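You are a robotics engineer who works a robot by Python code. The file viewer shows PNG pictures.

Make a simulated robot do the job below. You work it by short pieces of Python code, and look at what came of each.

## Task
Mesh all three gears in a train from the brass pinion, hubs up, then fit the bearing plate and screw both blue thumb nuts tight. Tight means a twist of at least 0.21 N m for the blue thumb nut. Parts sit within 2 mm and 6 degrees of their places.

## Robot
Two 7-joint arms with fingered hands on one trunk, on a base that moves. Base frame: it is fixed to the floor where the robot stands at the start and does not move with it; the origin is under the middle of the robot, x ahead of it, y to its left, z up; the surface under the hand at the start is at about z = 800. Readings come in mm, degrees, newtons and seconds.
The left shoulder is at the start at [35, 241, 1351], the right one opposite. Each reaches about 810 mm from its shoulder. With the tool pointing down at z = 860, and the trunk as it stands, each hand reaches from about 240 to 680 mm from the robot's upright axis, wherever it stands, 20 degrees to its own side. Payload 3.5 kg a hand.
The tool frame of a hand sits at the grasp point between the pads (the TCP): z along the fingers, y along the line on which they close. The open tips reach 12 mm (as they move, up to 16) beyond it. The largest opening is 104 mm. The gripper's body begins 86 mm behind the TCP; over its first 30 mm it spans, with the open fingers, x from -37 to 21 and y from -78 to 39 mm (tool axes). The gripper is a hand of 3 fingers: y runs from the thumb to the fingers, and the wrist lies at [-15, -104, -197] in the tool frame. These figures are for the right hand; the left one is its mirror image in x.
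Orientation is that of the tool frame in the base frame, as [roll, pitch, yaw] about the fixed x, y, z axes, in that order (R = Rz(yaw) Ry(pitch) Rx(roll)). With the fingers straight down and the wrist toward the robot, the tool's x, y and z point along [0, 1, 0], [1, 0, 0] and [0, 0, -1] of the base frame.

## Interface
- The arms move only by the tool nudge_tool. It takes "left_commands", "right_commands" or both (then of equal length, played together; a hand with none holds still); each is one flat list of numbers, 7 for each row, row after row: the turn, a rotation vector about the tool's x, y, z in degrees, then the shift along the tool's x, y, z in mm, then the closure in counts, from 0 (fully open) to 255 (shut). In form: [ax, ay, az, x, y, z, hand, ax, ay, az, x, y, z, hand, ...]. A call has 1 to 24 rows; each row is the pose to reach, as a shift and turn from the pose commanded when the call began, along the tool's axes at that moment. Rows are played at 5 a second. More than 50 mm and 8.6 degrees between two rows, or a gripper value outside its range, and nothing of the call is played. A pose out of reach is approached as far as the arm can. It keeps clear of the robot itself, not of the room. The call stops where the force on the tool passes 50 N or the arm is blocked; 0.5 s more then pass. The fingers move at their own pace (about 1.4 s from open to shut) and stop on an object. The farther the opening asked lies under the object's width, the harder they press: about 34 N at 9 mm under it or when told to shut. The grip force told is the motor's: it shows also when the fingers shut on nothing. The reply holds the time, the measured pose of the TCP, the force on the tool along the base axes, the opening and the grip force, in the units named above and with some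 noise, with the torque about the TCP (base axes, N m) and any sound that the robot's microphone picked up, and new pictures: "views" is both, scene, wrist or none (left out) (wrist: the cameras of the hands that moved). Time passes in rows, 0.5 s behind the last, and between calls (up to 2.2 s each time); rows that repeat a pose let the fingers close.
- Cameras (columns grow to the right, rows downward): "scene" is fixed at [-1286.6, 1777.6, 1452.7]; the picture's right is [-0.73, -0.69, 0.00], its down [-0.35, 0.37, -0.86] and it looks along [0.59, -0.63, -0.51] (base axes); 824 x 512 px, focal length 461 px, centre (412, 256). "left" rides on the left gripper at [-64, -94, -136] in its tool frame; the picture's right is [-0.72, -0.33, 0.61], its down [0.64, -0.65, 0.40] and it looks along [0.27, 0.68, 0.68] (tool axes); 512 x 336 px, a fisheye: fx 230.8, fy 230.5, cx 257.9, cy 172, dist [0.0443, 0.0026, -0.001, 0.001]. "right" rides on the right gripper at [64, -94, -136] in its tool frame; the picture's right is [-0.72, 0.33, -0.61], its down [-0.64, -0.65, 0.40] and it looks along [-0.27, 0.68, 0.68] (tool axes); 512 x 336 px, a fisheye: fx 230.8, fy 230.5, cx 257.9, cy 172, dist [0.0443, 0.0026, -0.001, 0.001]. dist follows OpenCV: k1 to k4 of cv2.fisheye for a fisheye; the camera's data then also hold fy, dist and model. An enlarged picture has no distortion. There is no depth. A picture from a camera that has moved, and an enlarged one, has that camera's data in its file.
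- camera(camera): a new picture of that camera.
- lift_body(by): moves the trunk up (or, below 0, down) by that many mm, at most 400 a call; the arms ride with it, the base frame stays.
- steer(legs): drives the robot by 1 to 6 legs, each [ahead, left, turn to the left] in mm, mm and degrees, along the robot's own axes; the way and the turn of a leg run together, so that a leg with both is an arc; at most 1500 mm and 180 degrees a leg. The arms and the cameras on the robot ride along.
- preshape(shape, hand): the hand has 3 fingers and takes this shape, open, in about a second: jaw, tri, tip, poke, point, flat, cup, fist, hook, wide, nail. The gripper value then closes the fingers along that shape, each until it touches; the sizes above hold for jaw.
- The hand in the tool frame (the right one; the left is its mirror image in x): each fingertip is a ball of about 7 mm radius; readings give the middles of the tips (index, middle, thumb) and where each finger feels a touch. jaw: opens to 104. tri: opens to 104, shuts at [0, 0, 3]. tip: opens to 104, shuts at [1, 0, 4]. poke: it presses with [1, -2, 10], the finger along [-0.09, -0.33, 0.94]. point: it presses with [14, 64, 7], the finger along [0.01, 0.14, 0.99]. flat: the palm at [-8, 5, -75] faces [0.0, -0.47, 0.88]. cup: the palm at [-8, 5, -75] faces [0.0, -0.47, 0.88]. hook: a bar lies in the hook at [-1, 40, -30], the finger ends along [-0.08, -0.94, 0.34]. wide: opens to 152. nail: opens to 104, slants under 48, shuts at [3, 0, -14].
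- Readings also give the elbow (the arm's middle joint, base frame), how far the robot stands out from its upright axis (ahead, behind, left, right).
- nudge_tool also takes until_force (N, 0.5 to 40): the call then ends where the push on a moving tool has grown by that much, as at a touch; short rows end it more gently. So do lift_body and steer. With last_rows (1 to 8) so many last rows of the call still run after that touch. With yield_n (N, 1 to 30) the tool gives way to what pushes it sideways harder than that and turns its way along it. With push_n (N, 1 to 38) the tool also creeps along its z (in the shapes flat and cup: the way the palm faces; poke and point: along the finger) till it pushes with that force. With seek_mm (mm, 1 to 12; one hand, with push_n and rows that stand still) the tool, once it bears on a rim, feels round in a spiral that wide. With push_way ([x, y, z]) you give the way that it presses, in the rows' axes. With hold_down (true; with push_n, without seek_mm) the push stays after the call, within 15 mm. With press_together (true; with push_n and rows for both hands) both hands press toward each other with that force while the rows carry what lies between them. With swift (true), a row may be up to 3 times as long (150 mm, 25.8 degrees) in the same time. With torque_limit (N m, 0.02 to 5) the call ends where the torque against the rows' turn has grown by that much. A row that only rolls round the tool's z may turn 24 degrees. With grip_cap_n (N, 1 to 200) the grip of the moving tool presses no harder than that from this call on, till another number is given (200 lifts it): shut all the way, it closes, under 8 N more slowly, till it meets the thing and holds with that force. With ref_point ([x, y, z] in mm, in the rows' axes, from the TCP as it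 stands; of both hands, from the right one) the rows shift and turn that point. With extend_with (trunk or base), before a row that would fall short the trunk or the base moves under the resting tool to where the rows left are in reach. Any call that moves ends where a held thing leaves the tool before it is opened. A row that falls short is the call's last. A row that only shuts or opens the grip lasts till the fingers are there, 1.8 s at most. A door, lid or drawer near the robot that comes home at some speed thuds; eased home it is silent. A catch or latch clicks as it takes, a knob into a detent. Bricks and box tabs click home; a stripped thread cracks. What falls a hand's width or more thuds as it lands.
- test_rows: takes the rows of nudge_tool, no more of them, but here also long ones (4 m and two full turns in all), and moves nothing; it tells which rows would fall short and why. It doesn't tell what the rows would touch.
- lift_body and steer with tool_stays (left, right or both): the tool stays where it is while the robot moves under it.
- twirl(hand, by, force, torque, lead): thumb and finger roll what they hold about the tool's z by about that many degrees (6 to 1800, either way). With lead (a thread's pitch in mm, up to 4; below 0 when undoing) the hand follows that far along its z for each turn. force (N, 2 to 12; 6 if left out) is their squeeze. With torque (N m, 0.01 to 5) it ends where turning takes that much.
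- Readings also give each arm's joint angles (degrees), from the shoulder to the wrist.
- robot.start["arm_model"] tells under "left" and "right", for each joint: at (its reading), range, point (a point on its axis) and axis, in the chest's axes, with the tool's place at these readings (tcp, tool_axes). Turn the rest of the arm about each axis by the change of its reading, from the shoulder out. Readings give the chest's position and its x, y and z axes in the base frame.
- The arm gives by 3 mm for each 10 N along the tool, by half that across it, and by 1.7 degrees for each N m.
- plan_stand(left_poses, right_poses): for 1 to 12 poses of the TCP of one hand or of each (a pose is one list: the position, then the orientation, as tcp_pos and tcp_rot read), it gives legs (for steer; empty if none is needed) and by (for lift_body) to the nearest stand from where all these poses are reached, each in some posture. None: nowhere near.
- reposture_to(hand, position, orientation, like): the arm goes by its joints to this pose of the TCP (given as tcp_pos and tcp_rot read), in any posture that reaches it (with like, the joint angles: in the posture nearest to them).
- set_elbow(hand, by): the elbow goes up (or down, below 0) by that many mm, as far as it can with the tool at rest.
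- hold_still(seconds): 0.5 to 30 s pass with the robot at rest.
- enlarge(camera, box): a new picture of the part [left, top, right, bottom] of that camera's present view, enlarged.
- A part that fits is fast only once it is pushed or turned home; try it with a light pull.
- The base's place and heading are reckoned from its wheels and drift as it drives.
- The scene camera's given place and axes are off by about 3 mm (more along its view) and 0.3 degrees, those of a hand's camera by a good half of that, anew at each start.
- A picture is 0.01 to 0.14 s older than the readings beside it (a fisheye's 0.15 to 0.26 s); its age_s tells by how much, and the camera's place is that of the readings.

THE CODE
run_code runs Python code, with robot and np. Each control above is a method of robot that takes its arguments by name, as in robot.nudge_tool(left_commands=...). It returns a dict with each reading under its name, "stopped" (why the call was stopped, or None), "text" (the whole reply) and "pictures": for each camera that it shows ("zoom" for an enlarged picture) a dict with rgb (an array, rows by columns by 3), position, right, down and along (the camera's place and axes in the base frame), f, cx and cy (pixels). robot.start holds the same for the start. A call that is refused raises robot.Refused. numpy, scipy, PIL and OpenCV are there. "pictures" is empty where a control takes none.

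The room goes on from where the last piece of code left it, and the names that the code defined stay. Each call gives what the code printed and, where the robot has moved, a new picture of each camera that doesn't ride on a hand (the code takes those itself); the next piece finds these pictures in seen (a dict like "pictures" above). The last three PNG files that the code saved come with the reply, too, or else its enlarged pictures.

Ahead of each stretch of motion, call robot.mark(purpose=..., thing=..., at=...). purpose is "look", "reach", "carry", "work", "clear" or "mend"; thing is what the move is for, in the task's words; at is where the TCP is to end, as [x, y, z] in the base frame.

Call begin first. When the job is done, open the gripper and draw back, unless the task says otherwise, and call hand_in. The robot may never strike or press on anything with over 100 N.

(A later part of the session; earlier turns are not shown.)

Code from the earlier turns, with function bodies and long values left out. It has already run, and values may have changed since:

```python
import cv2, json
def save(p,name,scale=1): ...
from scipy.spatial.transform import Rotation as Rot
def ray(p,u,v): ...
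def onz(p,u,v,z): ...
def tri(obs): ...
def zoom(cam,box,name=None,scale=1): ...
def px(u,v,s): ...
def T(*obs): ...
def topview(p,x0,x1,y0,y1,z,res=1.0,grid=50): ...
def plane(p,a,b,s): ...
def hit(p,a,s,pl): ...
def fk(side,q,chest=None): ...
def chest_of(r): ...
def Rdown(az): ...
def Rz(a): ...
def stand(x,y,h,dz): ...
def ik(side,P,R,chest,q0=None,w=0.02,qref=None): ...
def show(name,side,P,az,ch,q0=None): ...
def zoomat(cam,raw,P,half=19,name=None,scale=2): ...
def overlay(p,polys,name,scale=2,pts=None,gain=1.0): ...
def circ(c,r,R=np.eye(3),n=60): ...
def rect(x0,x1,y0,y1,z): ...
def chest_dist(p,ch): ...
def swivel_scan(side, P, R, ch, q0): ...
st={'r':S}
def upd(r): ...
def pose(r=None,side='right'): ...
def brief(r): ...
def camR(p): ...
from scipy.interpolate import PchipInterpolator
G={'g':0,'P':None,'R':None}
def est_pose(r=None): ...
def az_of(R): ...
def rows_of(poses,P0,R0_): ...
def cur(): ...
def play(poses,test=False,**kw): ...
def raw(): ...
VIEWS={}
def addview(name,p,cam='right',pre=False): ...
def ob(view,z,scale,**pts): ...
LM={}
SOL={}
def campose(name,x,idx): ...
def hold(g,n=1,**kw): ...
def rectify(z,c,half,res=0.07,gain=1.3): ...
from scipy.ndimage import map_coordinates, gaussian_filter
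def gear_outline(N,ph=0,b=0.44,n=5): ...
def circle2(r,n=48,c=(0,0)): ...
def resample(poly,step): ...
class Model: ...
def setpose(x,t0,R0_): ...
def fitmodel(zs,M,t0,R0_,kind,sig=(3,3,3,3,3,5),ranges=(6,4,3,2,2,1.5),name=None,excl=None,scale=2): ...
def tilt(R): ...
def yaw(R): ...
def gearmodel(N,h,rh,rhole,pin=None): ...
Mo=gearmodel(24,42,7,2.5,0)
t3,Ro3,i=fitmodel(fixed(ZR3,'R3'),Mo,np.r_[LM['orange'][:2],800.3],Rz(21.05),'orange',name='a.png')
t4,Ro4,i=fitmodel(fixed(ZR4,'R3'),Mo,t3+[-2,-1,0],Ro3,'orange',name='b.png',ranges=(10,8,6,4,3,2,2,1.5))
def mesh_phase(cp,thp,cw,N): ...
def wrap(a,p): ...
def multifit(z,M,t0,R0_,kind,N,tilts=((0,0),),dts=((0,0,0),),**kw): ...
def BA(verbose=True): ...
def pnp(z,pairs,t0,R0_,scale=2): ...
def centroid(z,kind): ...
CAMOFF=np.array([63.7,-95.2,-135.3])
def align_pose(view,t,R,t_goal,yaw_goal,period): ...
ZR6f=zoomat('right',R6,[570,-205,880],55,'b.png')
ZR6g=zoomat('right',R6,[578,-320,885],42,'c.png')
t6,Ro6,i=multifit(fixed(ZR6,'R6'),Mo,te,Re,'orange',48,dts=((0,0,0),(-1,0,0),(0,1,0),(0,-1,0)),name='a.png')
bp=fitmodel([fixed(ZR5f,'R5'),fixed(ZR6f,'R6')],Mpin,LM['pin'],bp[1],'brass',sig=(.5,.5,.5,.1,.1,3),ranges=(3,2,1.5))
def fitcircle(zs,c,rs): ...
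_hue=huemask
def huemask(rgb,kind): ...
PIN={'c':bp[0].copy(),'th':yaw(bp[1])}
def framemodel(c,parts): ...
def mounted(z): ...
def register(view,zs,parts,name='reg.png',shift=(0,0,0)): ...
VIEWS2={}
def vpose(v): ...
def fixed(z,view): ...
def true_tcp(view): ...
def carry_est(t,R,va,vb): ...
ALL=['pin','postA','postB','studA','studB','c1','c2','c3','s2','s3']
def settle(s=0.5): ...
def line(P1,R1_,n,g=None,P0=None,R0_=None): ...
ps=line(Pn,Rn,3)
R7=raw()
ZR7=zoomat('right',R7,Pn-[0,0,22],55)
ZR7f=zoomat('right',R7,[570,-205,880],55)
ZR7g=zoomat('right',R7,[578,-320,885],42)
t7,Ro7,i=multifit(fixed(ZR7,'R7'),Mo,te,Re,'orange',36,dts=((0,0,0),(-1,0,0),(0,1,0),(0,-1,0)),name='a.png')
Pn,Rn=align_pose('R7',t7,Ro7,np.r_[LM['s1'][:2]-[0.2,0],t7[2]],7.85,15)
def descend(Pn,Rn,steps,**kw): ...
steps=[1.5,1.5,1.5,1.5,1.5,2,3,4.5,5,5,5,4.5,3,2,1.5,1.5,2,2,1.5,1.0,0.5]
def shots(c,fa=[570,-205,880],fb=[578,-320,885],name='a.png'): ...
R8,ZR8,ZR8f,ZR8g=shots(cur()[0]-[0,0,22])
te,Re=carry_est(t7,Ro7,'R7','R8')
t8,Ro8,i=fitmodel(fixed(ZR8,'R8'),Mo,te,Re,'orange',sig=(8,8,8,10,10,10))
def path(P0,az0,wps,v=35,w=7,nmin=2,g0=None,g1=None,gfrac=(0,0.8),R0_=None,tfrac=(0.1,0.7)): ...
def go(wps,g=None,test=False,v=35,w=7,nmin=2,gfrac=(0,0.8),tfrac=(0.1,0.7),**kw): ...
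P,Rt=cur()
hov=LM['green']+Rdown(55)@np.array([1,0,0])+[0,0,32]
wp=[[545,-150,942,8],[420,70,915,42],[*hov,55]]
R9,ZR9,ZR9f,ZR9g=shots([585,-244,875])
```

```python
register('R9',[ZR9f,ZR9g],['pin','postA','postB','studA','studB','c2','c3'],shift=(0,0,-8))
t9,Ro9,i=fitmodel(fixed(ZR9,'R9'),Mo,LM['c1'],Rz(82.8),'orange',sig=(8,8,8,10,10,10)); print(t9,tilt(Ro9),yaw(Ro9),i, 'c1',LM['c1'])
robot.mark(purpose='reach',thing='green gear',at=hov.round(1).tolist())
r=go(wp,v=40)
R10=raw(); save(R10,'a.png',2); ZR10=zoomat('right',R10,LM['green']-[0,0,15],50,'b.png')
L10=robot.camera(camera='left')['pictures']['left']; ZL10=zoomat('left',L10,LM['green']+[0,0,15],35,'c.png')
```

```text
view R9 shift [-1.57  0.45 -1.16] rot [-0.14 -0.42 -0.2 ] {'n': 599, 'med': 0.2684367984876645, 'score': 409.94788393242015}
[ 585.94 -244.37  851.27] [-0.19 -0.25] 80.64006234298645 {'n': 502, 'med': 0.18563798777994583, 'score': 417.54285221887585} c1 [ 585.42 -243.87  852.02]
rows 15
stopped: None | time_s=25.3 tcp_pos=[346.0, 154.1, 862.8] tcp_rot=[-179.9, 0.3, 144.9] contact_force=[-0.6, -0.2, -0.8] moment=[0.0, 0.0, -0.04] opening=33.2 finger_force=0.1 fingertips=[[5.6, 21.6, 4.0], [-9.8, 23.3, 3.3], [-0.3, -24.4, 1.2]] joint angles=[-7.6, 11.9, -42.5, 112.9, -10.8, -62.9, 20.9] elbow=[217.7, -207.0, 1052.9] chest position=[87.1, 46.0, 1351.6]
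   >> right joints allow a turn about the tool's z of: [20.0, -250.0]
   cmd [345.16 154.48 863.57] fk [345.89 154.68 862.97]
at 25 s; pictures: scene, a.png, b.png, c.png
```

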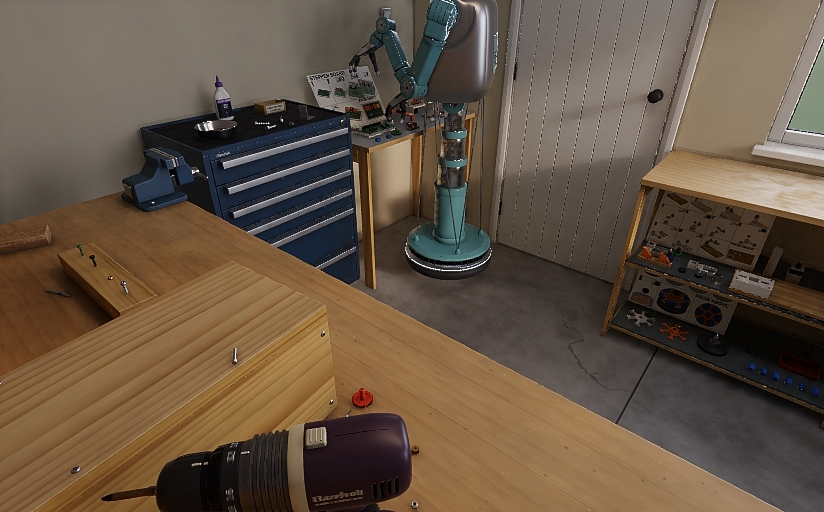

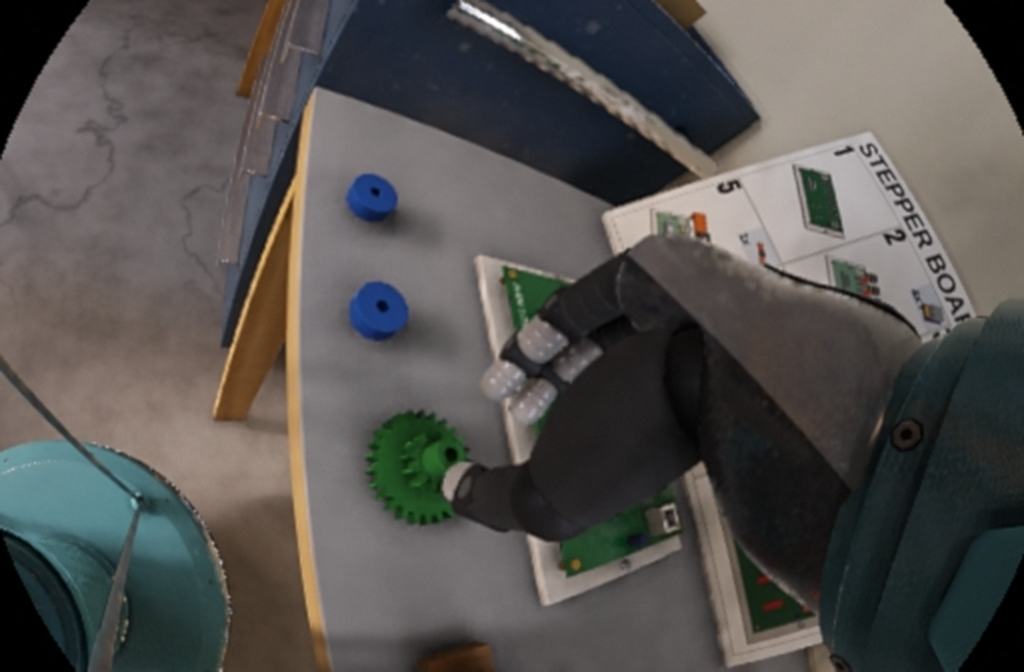

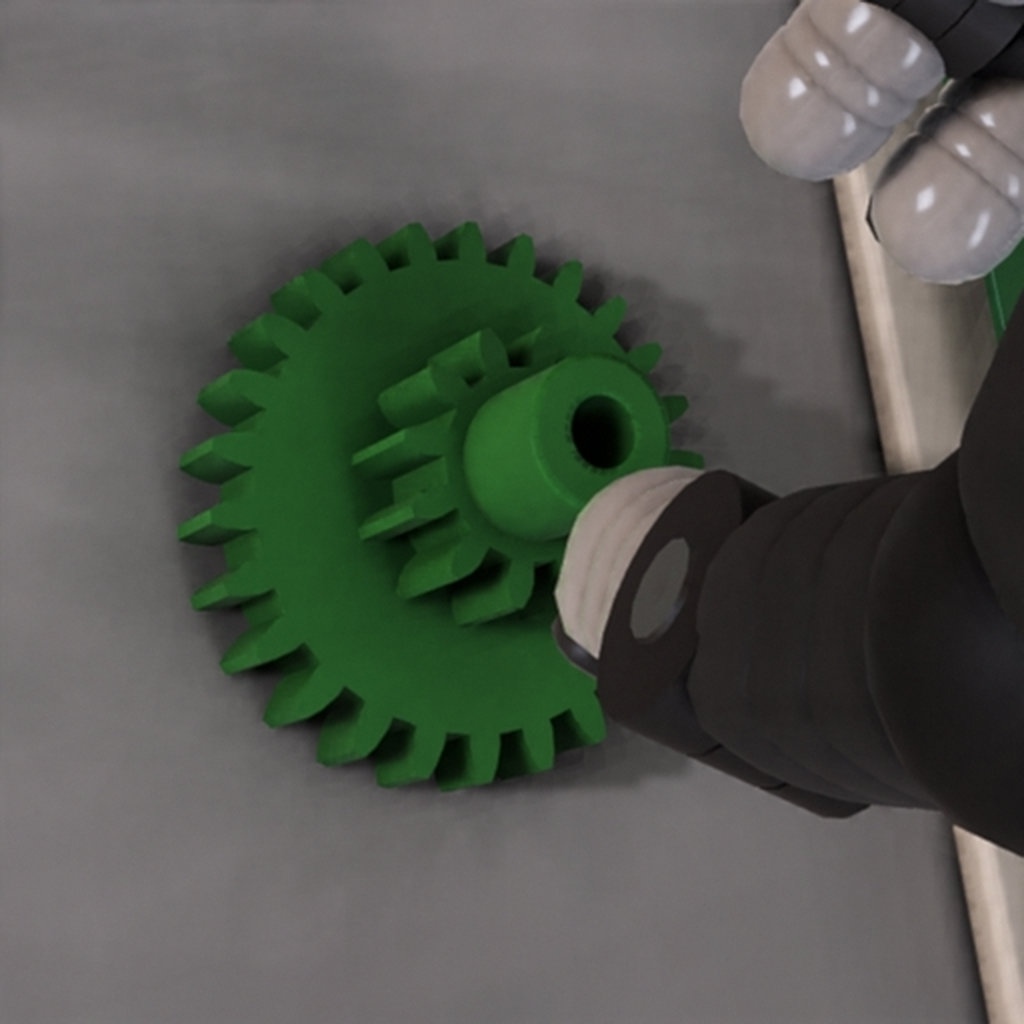

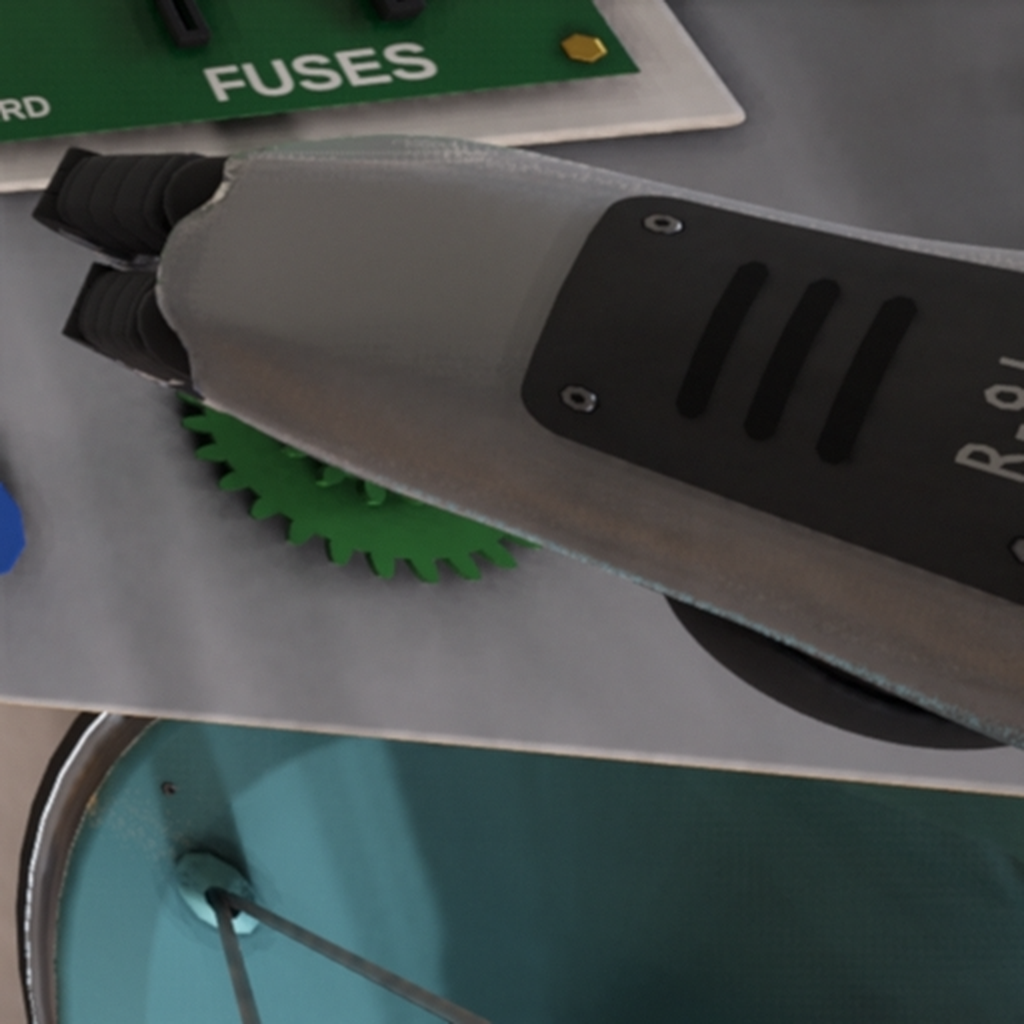

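```python
ZR10n=zoomat('right',R10,[325,231,808],28,'b.png'); ZR10m=zoomat('right',R10,[321,305,808],24,'c.png')
def nominal(view,z): VIEWS2[view]=dict(pose=mounted(z))
nominal('R10',R10); z=fixed(ZR10,'R10')
c=onz(z,*px(603,432,2),832); print(c)
Mw=Model([(gear_outline(26),0,8,True)])
bg=max([fitmodel(z,Mw,np.r_[c[:2],800],Rz(a),'green',sig=(2,2,2,.1,.1,3),ranges=(5,3,2)) for a in range(0,14,3)],key=lambda b:b[2]['score']); print(bg[0],yaw(bg[1]),bg[2])
Mp=Model([(gear_outline(12),8,19,False)])
b2=max([fitmodel(z,Mp,bg[0],Rz(a),'green',sig=(.02,.02,.02,.01,.01,3),ranges=(3,2)) for a in range(0,30,4)],key=lambda b:b[2]['score']); print(b2[0],yaw(b2[1]),b2[2])
k=min(range(13),key=lambda k:abs(wrap(yaw(bg[1])+k*360/26-yaw(b2[1]),30))); yg=yaw(bg[1])+k*360/26; print(k,yg,wrap(yg-yaw(b2[1]),30))
for h,rh,ro in [(32,7,3.1),(32,7.25,3.1),(32,7.5,3.1),(32,7.25,3.3),(32.5,7.25,3.2)]:
    Mg=gearmodel(26,h,rh,ro,0); t,R,i=fitmodel(z,Mg,bg[0],Rz(yg),'green',name='a.png'); print(h,rh,ro,t,tilt(R),yaw(R),i)
```

```text
[343.55 153.93 832.  ]
[343.92 154.27 799.18] 4.582854538430726 {'n': 408, 'med': 0.20041146856897024, 'score': 321.92835078316637}
[343.94 154.27 799.19] 18.36984243190352 {'n': 126, 'med': 0.33953719483590583, 'score': 65.67224738112887}
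1 18.429008384584574 0.0591659526810524
32 7 3.1 [344.02 154.35 798.95] [ 0.22 -0.27] 18.50590240519482 {'n': 578, 'med': 0.22593599931218628, 'score': 436.0772963367068}
32 7.25 3.1 [344.04 154.36 798.91] [ 0.24 -0.33] 18.521323098407823 {'n': 576, 'med': 0.23525205879897462, 'score': 421.94278712081353}
32 7.5 3.1 [343.9  154.3  799.14] [ 0.35 -0.18] 18.494692404638798 {'n': 571, 'med': 0.23458673423684054, 'score': 427.9745694500352}
32 7.25 3.3 [344.02 154.35 798.94] [ 0.25 -0.26] 18.50493542242063 {'n': 583, 'med': 0.23885475470234424, 'score': 451.8010773362952}
32.5 7.25 3.2 [344.14 154.41 798.77] [ 0.05 -0.4 ] 18.531401846103037 {'n': 572, 'med': 0.2274119150284684, 'score': 427.2458653115224}
at 25 s; pictures: b.png, c.png, a.png
```

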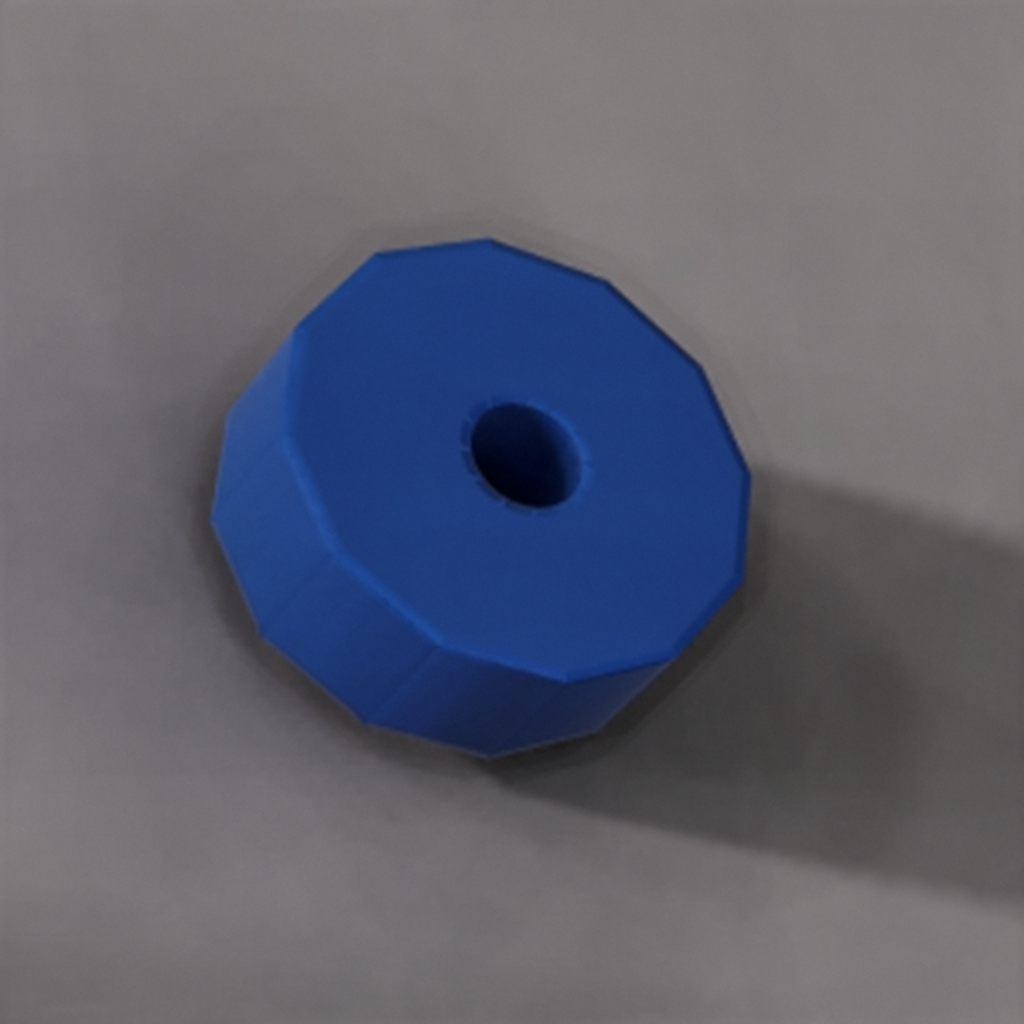

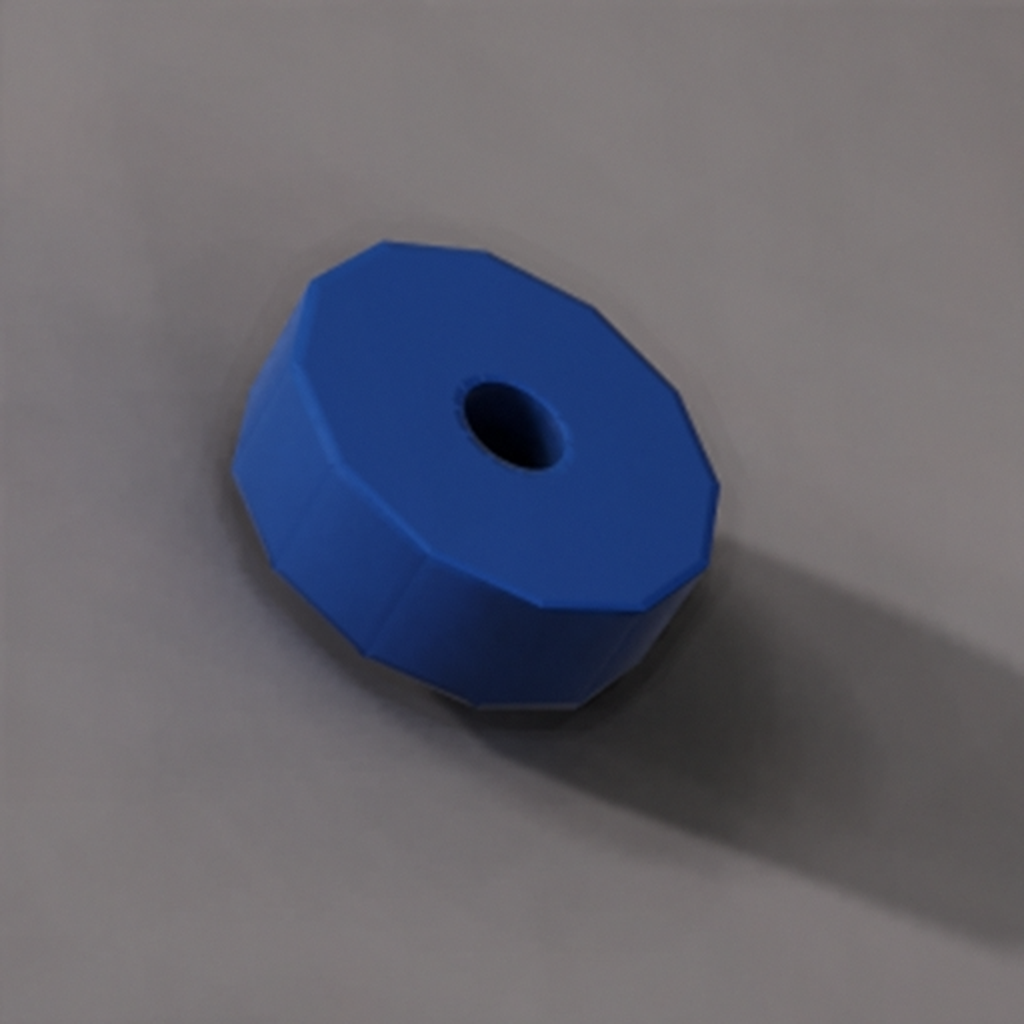

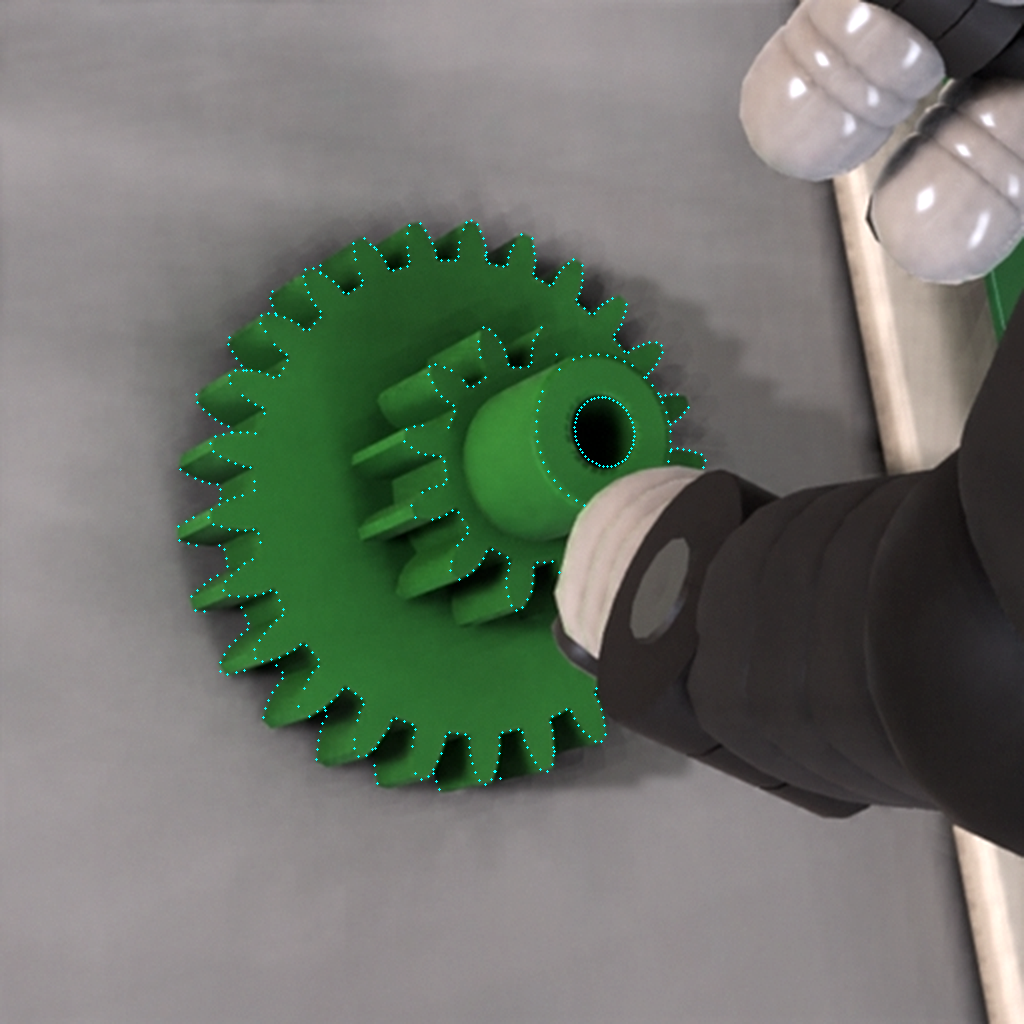

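```python
Mg=gearmodel(26,32,7.1,3.25,0); tg,Rg,i=fitmodel(z,Mg,bg[0],Rz(yg),'green')
P,Rt=cur(); Pt=true_tcp('R10'); print('true-cmd',Pt-P,'gear in tool',Rt.T@(tg-Pt))
for tip,uv in zip(st['r']['right_fingertips'],[(812,110),(945,210)]):
    o,d=ray(z,*px(*uv,2)); X=Pt+Rt@np.array(tip); e=(o+d*((X-o)@d))-X; print('tip seen - predicted (tool axes)',Rt.T@e)
# the hub of the orange gear, in the tool frame, when it was gripped
Pt3=vpose('R3')[0]-Rdown(4)@CAMOFF; print(Rdown(4).T@(t3+[0,0,34]-Pt3), Rdown(4).T@(t4+Ro4@[0,0,33]-Pt3))
```

```text
true-cmd [0.43 2.33 0.08] gear in tool [-0.12 -2.92 64.7 ]
tip seen - predicted (tool axes) [ 0.66 -1.32  1.36]
tip seen - predicted (tool axes) [-0.25 -2.19  1.68]
[-0.59 -0.98  4.27] [-1.92 -3.74  3.86]
at 25 s; pictures: none, as the robot has not moved
```

```python
Rt7=Rot.from_euler('xyz',[172.6,5.7,88.0],degrees=True).as_matrix()
Pt7=vpose('R7')[0]-Rt7@CAMOFF
for h in (30,33,36): print(Rt7.T@(t7+Ro7@[0,0,h]-Pt7))
print('given cam in tool (cmd):',Rt.T@(R10['position']-P), 'mounted',Rt.T@(mounted(R10)[0]-P), 'true-cmd in tool',Rt.T@(Pt-P))
z7=fixed(ZR7,'R7')
overlay(z7,[circ(Pt7+Rt7@np.array(tp),7,camR(z7)) for tp in [[5.8,1.3,2.5],[-9.9,11.1,4.9],[-0.4,-8.9,1.8]]],'a.png')
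overlay(z,[circ(Pt+Rt@np.array(tp),7,camR(z)) for tp in st['r']['right_fingertips']],'b.png')
```

```text
[-3.09 -2.78  7.03]
[-3.39 -2.42  4.07]
[-3.7  -2.05  1.11]
given cam in tool (cmd): [  64.88  -93.99 -135.73] mounted [  64.68  -93.05 -135.38] true-cmd in tool [ 0.98  2.15 -0.08]
at 25 s; pictures: a.png, b.png
```

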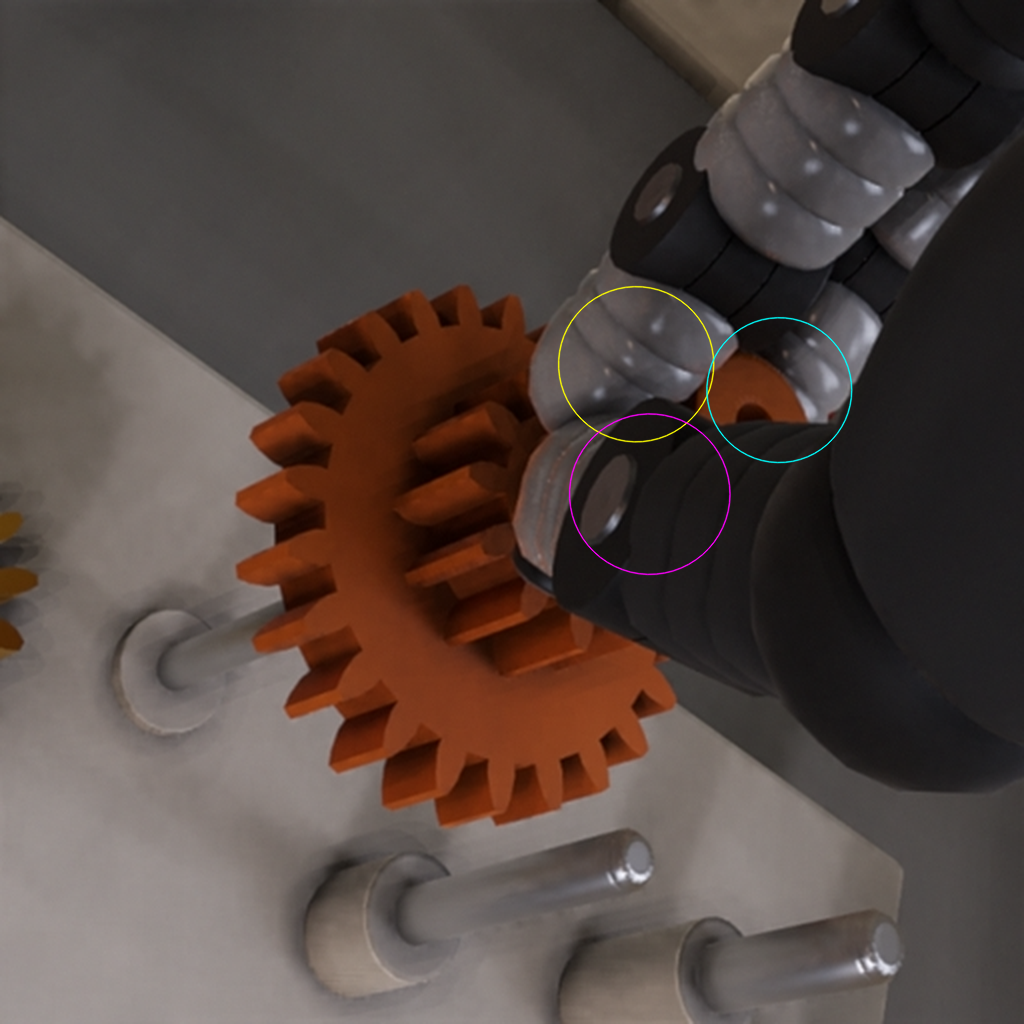

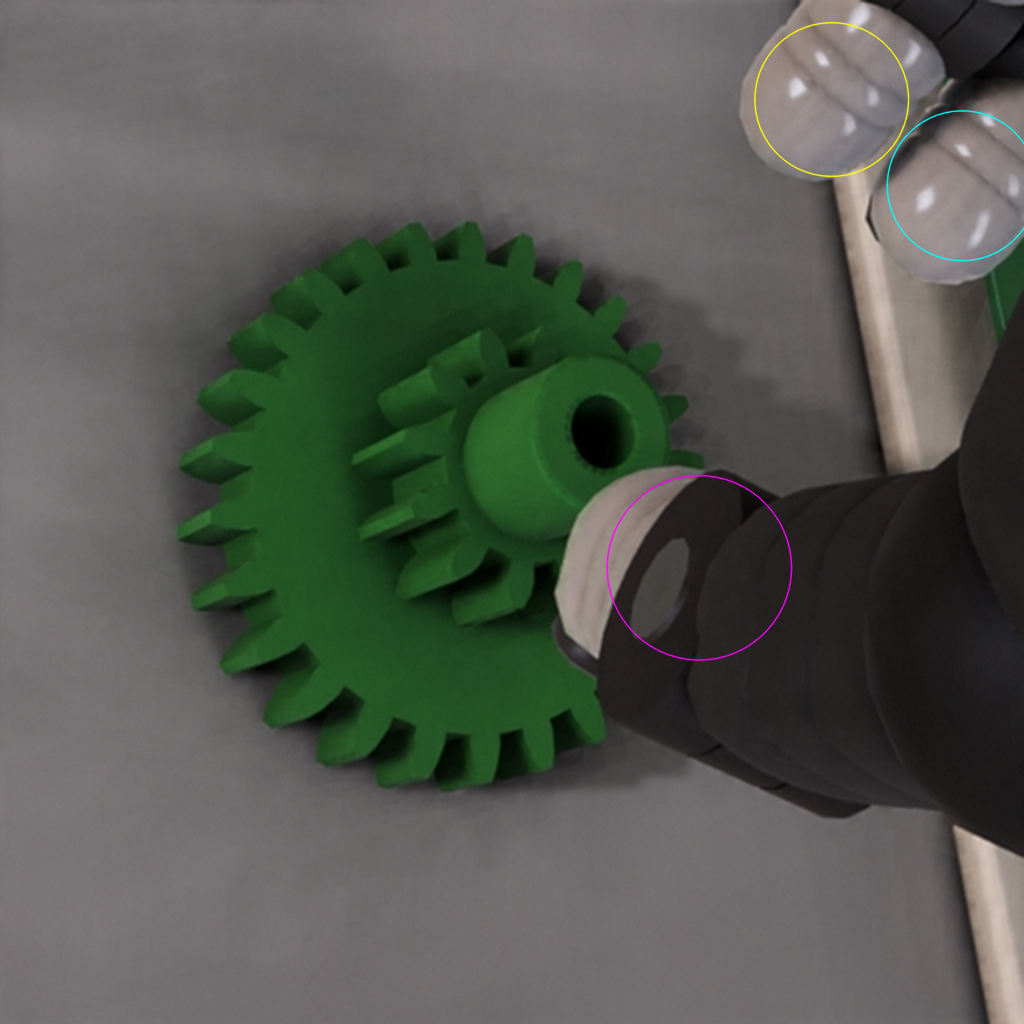

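```python
CAMOFF=np.array([64.0,-93.7,-135.4])
Pt=true_tcp('R10'); e=0.5*(Pt-P)+0.5*(est_pose()[0]-P); print(e, Pt-P)
tgt=tg+[0,0,31.0]-Rdown(55)@np.array([-0.8,-1.0,0])-(Pt-P); print(tgt)
robot.mark(purpose='reach',thing='green gear',at=tgt.round(1).tolist())
r=go([[tgt[0],tgt[1],tgt[2]+15,55],[*tgt,55]],v=12)
r=hold(240,grip_cap_n=200)
R11=raw(); nominal('R11',R11); ZR11=zoomat('right',R11,tg+[0,0,15],55,'a.png')
t11,Rg11,i=multifit(fixed(ZR11,'R11'),Mg,tg,Rg,'green',36,dts=((0,0,0),(-1.5,0,0),(0,1.5,0),(0,-1.5,0),(1.5,0,0)),name='b.png'); print(t11,tilt(Rg11),yaw(Rg11),i)
print('in tool',cur()[1].T@(t11-true_tcp('R11')))
```

```text
[ 0.3   0.42 -0.35] [-0.19  0.92 -0.02]
[344.12 154.7  829.97]
rows 6
stopped: None | time_s=26.8 tcp_pos=[345.3, 154.9, 829.1] tcp_rot=[-179.9, 0.0, 144.8] contact_force=[0.0, 0.1, 0.2] moment=[-0.02, 0.02, 0.02] opening=33.2 finger_force=0.2 fingertips=[[5.6, 21.6, 4.0], [-9.8, 23.3, 3.3], [-0.3, -24.4, 1.2]] joint angles=[-7.2, 12.2, -43.4, 105.9, -11.9, -56.3, 23.5] elbow=[221.0, -205.3, 1053.2] chest position=[86.9, 46.1, 1351.4]
   >> right joints allow a turn about the tool's z of: [20.0, -240.0]
   cmd [344.12 154.7  829.97] fk [344.32 154.5  828.86]
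stopped: stopped in row 1 (right hand): the held thing left the tool; the commanded pose is now the measured one | time_s=28.6 tcp_pos=[345.1, 154.9, 829.0] tcp_rot=[-179.8, 0.0, 144.8] contact_force=[-0.3, -0.4, -0.3] moment=[-0.04, -0.05, -0.02] opening=4.7 finger_force=15.3 fingertips=[[6.4, 6.2, 2.7], [-11.1, 7.0, 2.4], [-0.6, -2.8, 1.3]] joint angles=[-7.2, 12.2, -43.4, 105.9, -11.9, -56.3, 23.5] elbow=[221.0, -205.3, 1053.2] chest position=[86.9, 46.1, 1351.4]
   >> left_mean force: [0.3, 0.16, 0.08]
   >> right_mean force: [0.07, 0.22, 0.76]
   >> right joints allow a turn about the tool's z of: [20.0, -240.0]
   >> stopped in row 1 (right hand): the held thing left the tool; the commanded pose is now the measured one
   cmd None fk [344.37 154.45 828.86]
[338.78 152.56 807.11] [ 2.26 -0.66] 15.11271214788737 {'n': 89, 'med': 0.2599501590065854, 'score': 42.43340027210359}
in tool [ 3.24 -3.77 21.93]
at 29 s; pictures: scene, a.png, b.png
```

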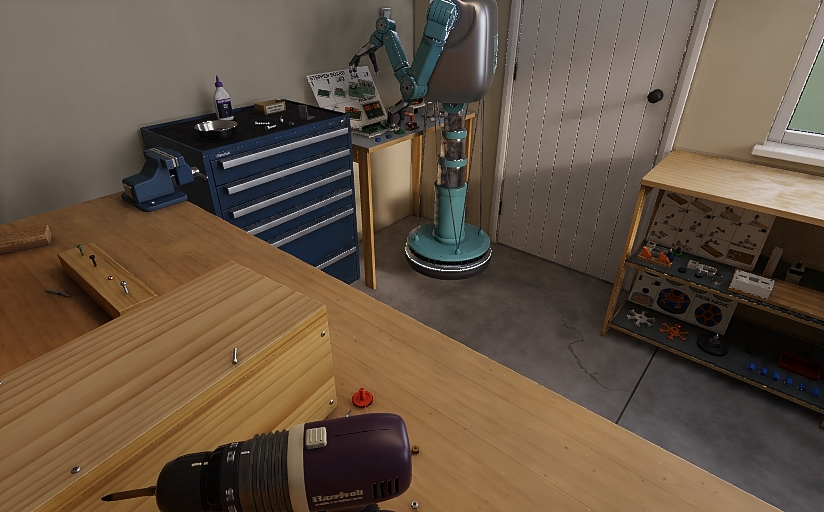

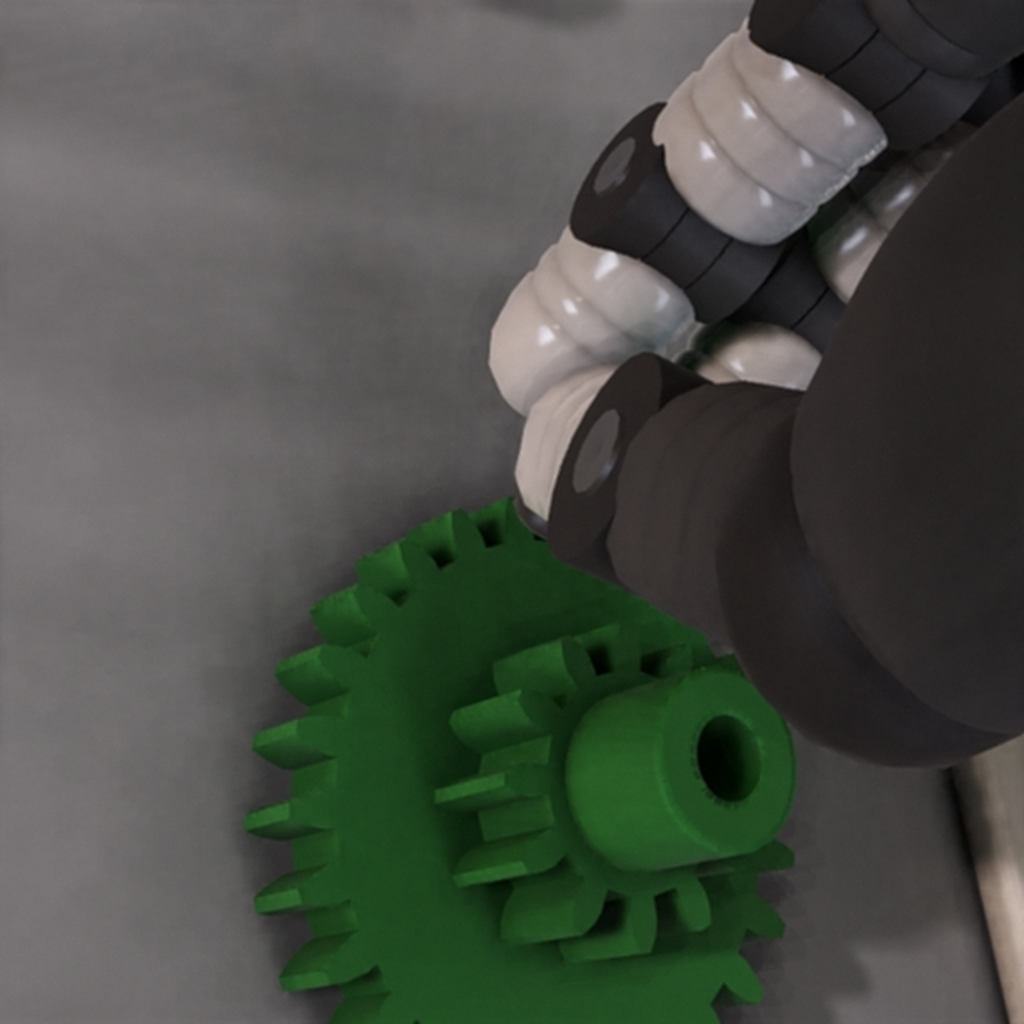

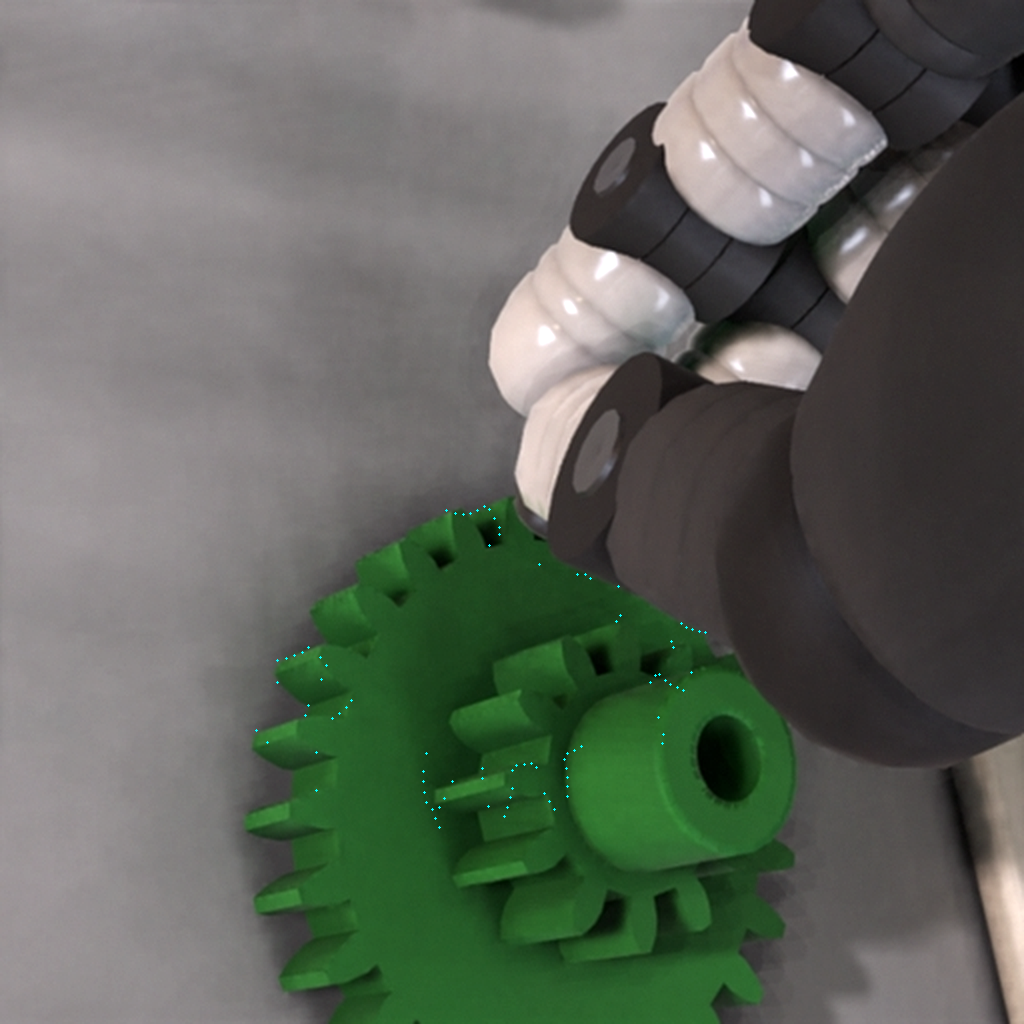

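```python
z=fixed(ZR11,'R11'); c=onz(z,*px(728,757,2),831); print(c)
ZR11=zoomat('right',R11,c-[0,0,18],60); z=fixed(ZR11,'R11')
def searchyaw(z,M,t0,kind,span,step,**kw):
    c=[fitmodel(z,M,t0,Rz(a),kind,sig=(2,2,2,.5,.5,3),ranges=(4,3,2)) for a in np.arange(0,span,step)]
    b=max(c,key=lambda b:b[2]['score']); return fitmodel(z,M,b[0],b[1],kind,sig=(4,4,4,1,1,5),**kw)
b=searchyaw(z,Model([(gear_outline(26),0,8,True)]),np.r_[c[:2],799],'green',14,3)
c2=[fitmodel(z,Mg,b[0],Rz(yaw(b[1])+k*360/26),'green',sig=(1,1,1,.5,.5,1),ranges=(2,2)) for k in range(13)]
b=max(c2,key=lambda b:b[2]['score']); tg,Rg,i=fitmodel(z,Mg,b[0],b[1],'green',name='a.png'); print(tg,tilt(Rg),yaw(Rg),i)
G['P'],G['R']=None,None; P,Rt=cur(); print(P,true_tcp('R11'),'in tool',Rt.T@(tg-true_tcp('R11')))
```

```text
[349.09 126.48 831.  ]
[348.16 126.39 800.05] [ 0.26 -0.24] 24.912695055709957 {'n': 583, 'med': 0.21871669710224362, 'score': 437.0520046866559}
[344.74 154.68 828.93] [343.64 153.85 829.02] in tool [-19.52 -19.73  29.04]
at 29 s; pictures: a.png
```

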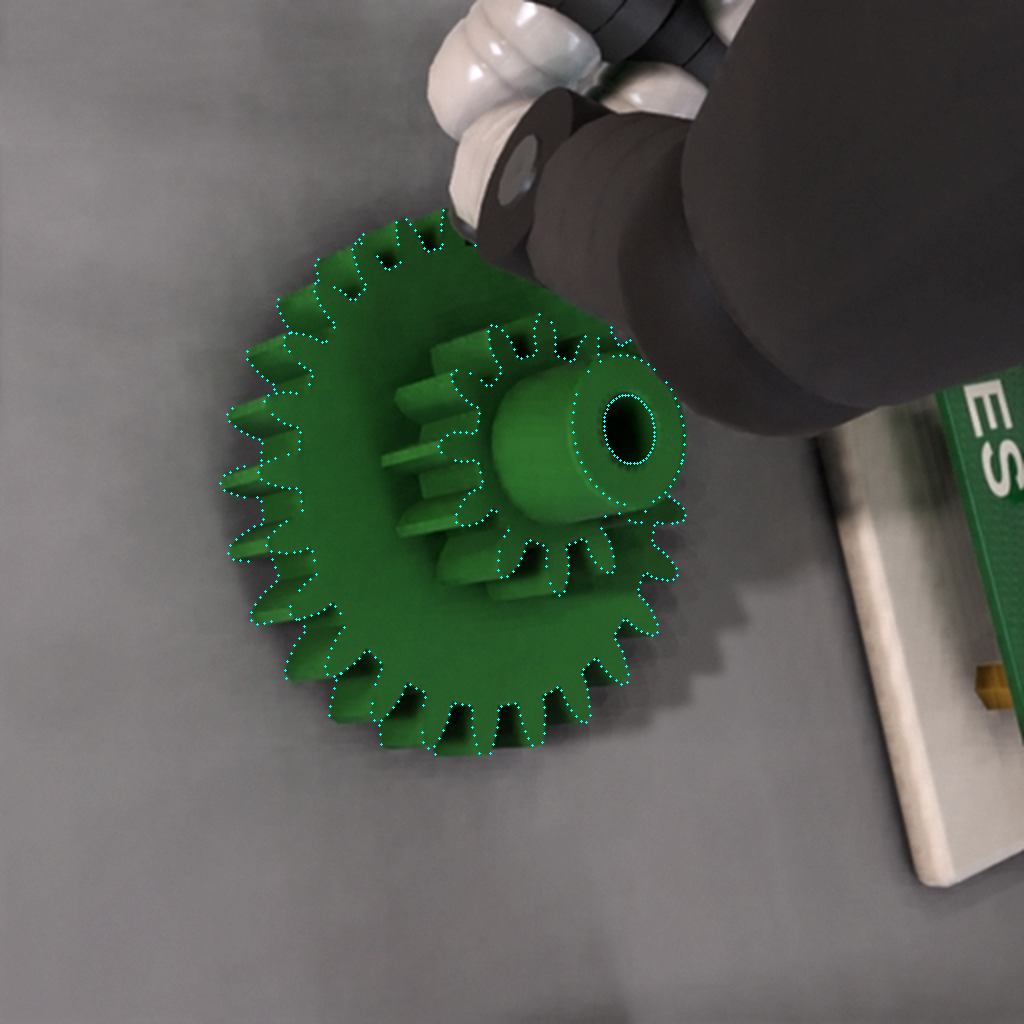

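```python
off=np.array([-19.8,-19.3,0])-np.array([2.2,-0.5,0]); tgt=P+Rdown(55)@off; tgt[2]=829.8; print(tgt)
robot.mark(purpose='mend',thing='green gear',at=tgt.round(1).tolist())
r=go([[P[0],P[1]-1,P[2]+13,55],[*( (P+tgt)/2)[:2],851,55],[tgt[0],tgt[1],tgt[2]+16,55],[*tgt,55]],g=185,v=11,gfrac=(0,0.3))
R12=raw(); nominal('R12',R12); ZR12=zoomat('right',R12,tg+[0,0,15],55)
t12,Rg12,i=multifit(fixed(ZR12,'R12'),Mg,tg,Rg,'green',72,dts=((0,0,0),(-1.5,0,0),(0,1.5,0),(0,-1.5,0),(1.5,0,0)),name='b.png'); print(t12,tilt(Rg12),yaw(Rg12),i)
print('in tool',cur()[1].T@(t12-true_tcp('R12')))
```

```text
[351.97 126.66 829.8 ]
rows 9
stopped: None | time_s=30.6 tcp_pos=[351.6, 126.8, 830.7] tcp_rot=[-179.9, 0.0, 144.8] contact_force=[0.5, 0.9, 0.0] moment=[-0.01, -0.01, -0.03] opening=29.5 finger_force=0.0 fingertips=[[6.0, 20.8, 3.9], [-11.0, 20.6, 3.8], [-0.7, -22.1, 2.3]] joint angles=[-9.4, 16.6, -41.5, 109.5, -9.4, -55.1, 22.9] elbow=[223.9, -231.3, 1059.2] chest position=[86.9, 46.2, 1351.4]
   >> right joints allow a turn about the tool's z of: [30.0, -260.0]
   cmd [351.97 126.66 829.8 ] fk [351.98 127.94 830.4 ]
[348.93 127.26 798.11] [ 0.41 -0.22] 25.035840657927324 {'n': 506, 'med': 0.21245133696853089, 'score': 359.3521188558398}
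in tool [ 2.34 -1.09 32.53]
at 31 s; pictures: scene, b.png
```

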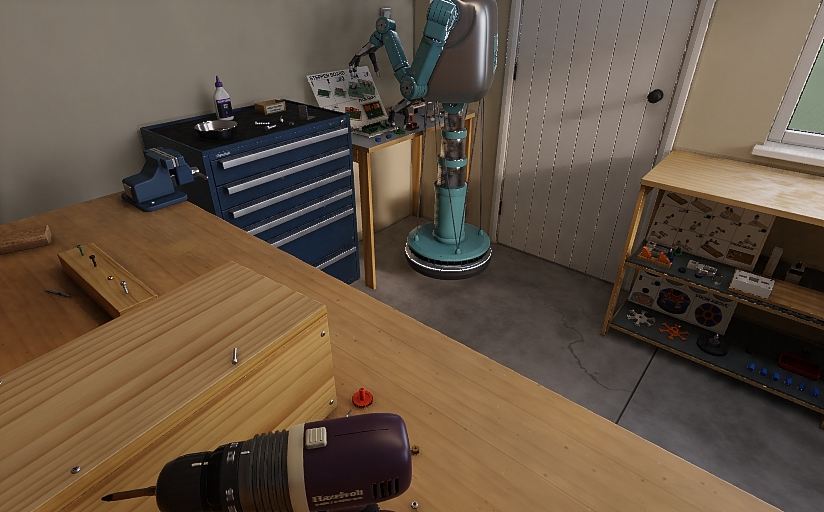

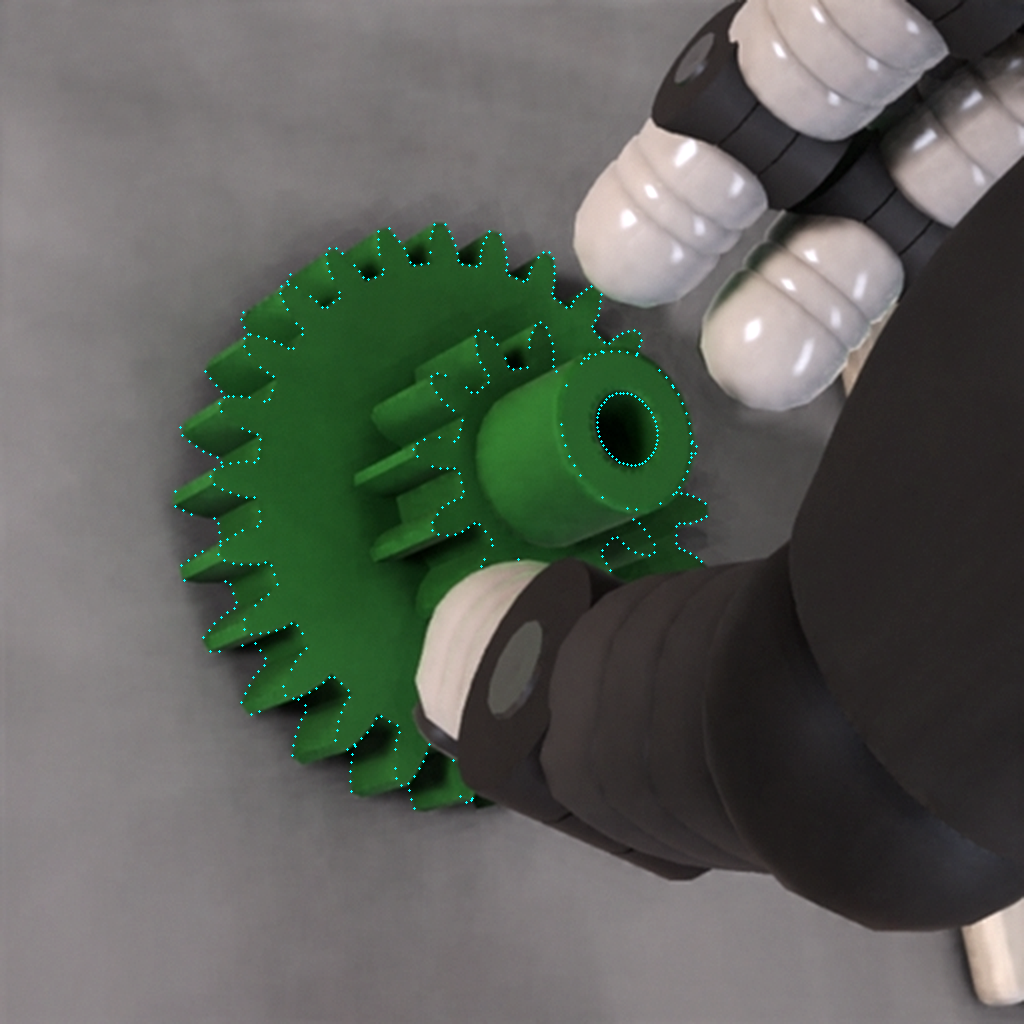

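```python
P,Rt=cur()
robot.mark(purpose='mend',thing='green gear',at=(P-[0,0,1.2]).round(1).tolist())
r=play([(P-[0,0,1.2],Rt,185),(P-[0,0,1.2],Rt,255)],grip_cap_n=6)
R13=raw(); nominal('R13',R13); ZR13=zoomat('right',R13,tg+[0,0,15],55,'a.png')
t13,Rg13,i=multifit(fixed(ZR13,'R13'),Mg,t12,Rg12,'green',36,dts=((0,0,0),(-1.5,0,0),(0,1.5,0),(0,-1.5,0),(1.5,0,0)),name='b.png'); print(t13,tilt(Rg13),yaw(Rg13),i)
print('in tool',cur()[1].T@(t13-true_tcp('R13')))
```

```text
stopped: None | time_s=32.2 tcp_pos=[351.7, 126.1, 829.6] tcp_rot=[-179.9, 0.0, 144.8] contact_force=[-0.3, -1.0, 1.8] moment=[0.05, -0.02, 0.0] opening=8.9 finger_force=6.2 fingertips=[[5.4, 10.9, 4.2], [-10.6, 9.1, 4.3], [-0.8, -14.1, 2.7]] joint angles=[-9.6, 16.6, -41.5, 109.4, -9.5, -54.8, 23.0] elbow=[222.1, -232.6, 1059.4] chest position=[86.7, 46.0, 1351.5]
   >> right_touch: [[4.5, 9.5, 7.4], [-11.0, 6.4, 11.0], [-0.2, -7.8, 3.0]]
   >> right joints allow a turn about the tool's z of: [30.0, -260.0]
   cmd [351.97 126.66 828.6 ] fk [350.69 127.47 829.6 ]
[347.34 126.96 800.85] [ 0.32 -0.2 ] 24.20750775697 {'n': 432, 'med': 0.20308307630294326, 'score': 305.8393911168321}
in tool [ 2.39 -2.58 29.1 ]
at 32 s; pictures: scene, a.png, b.png
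```

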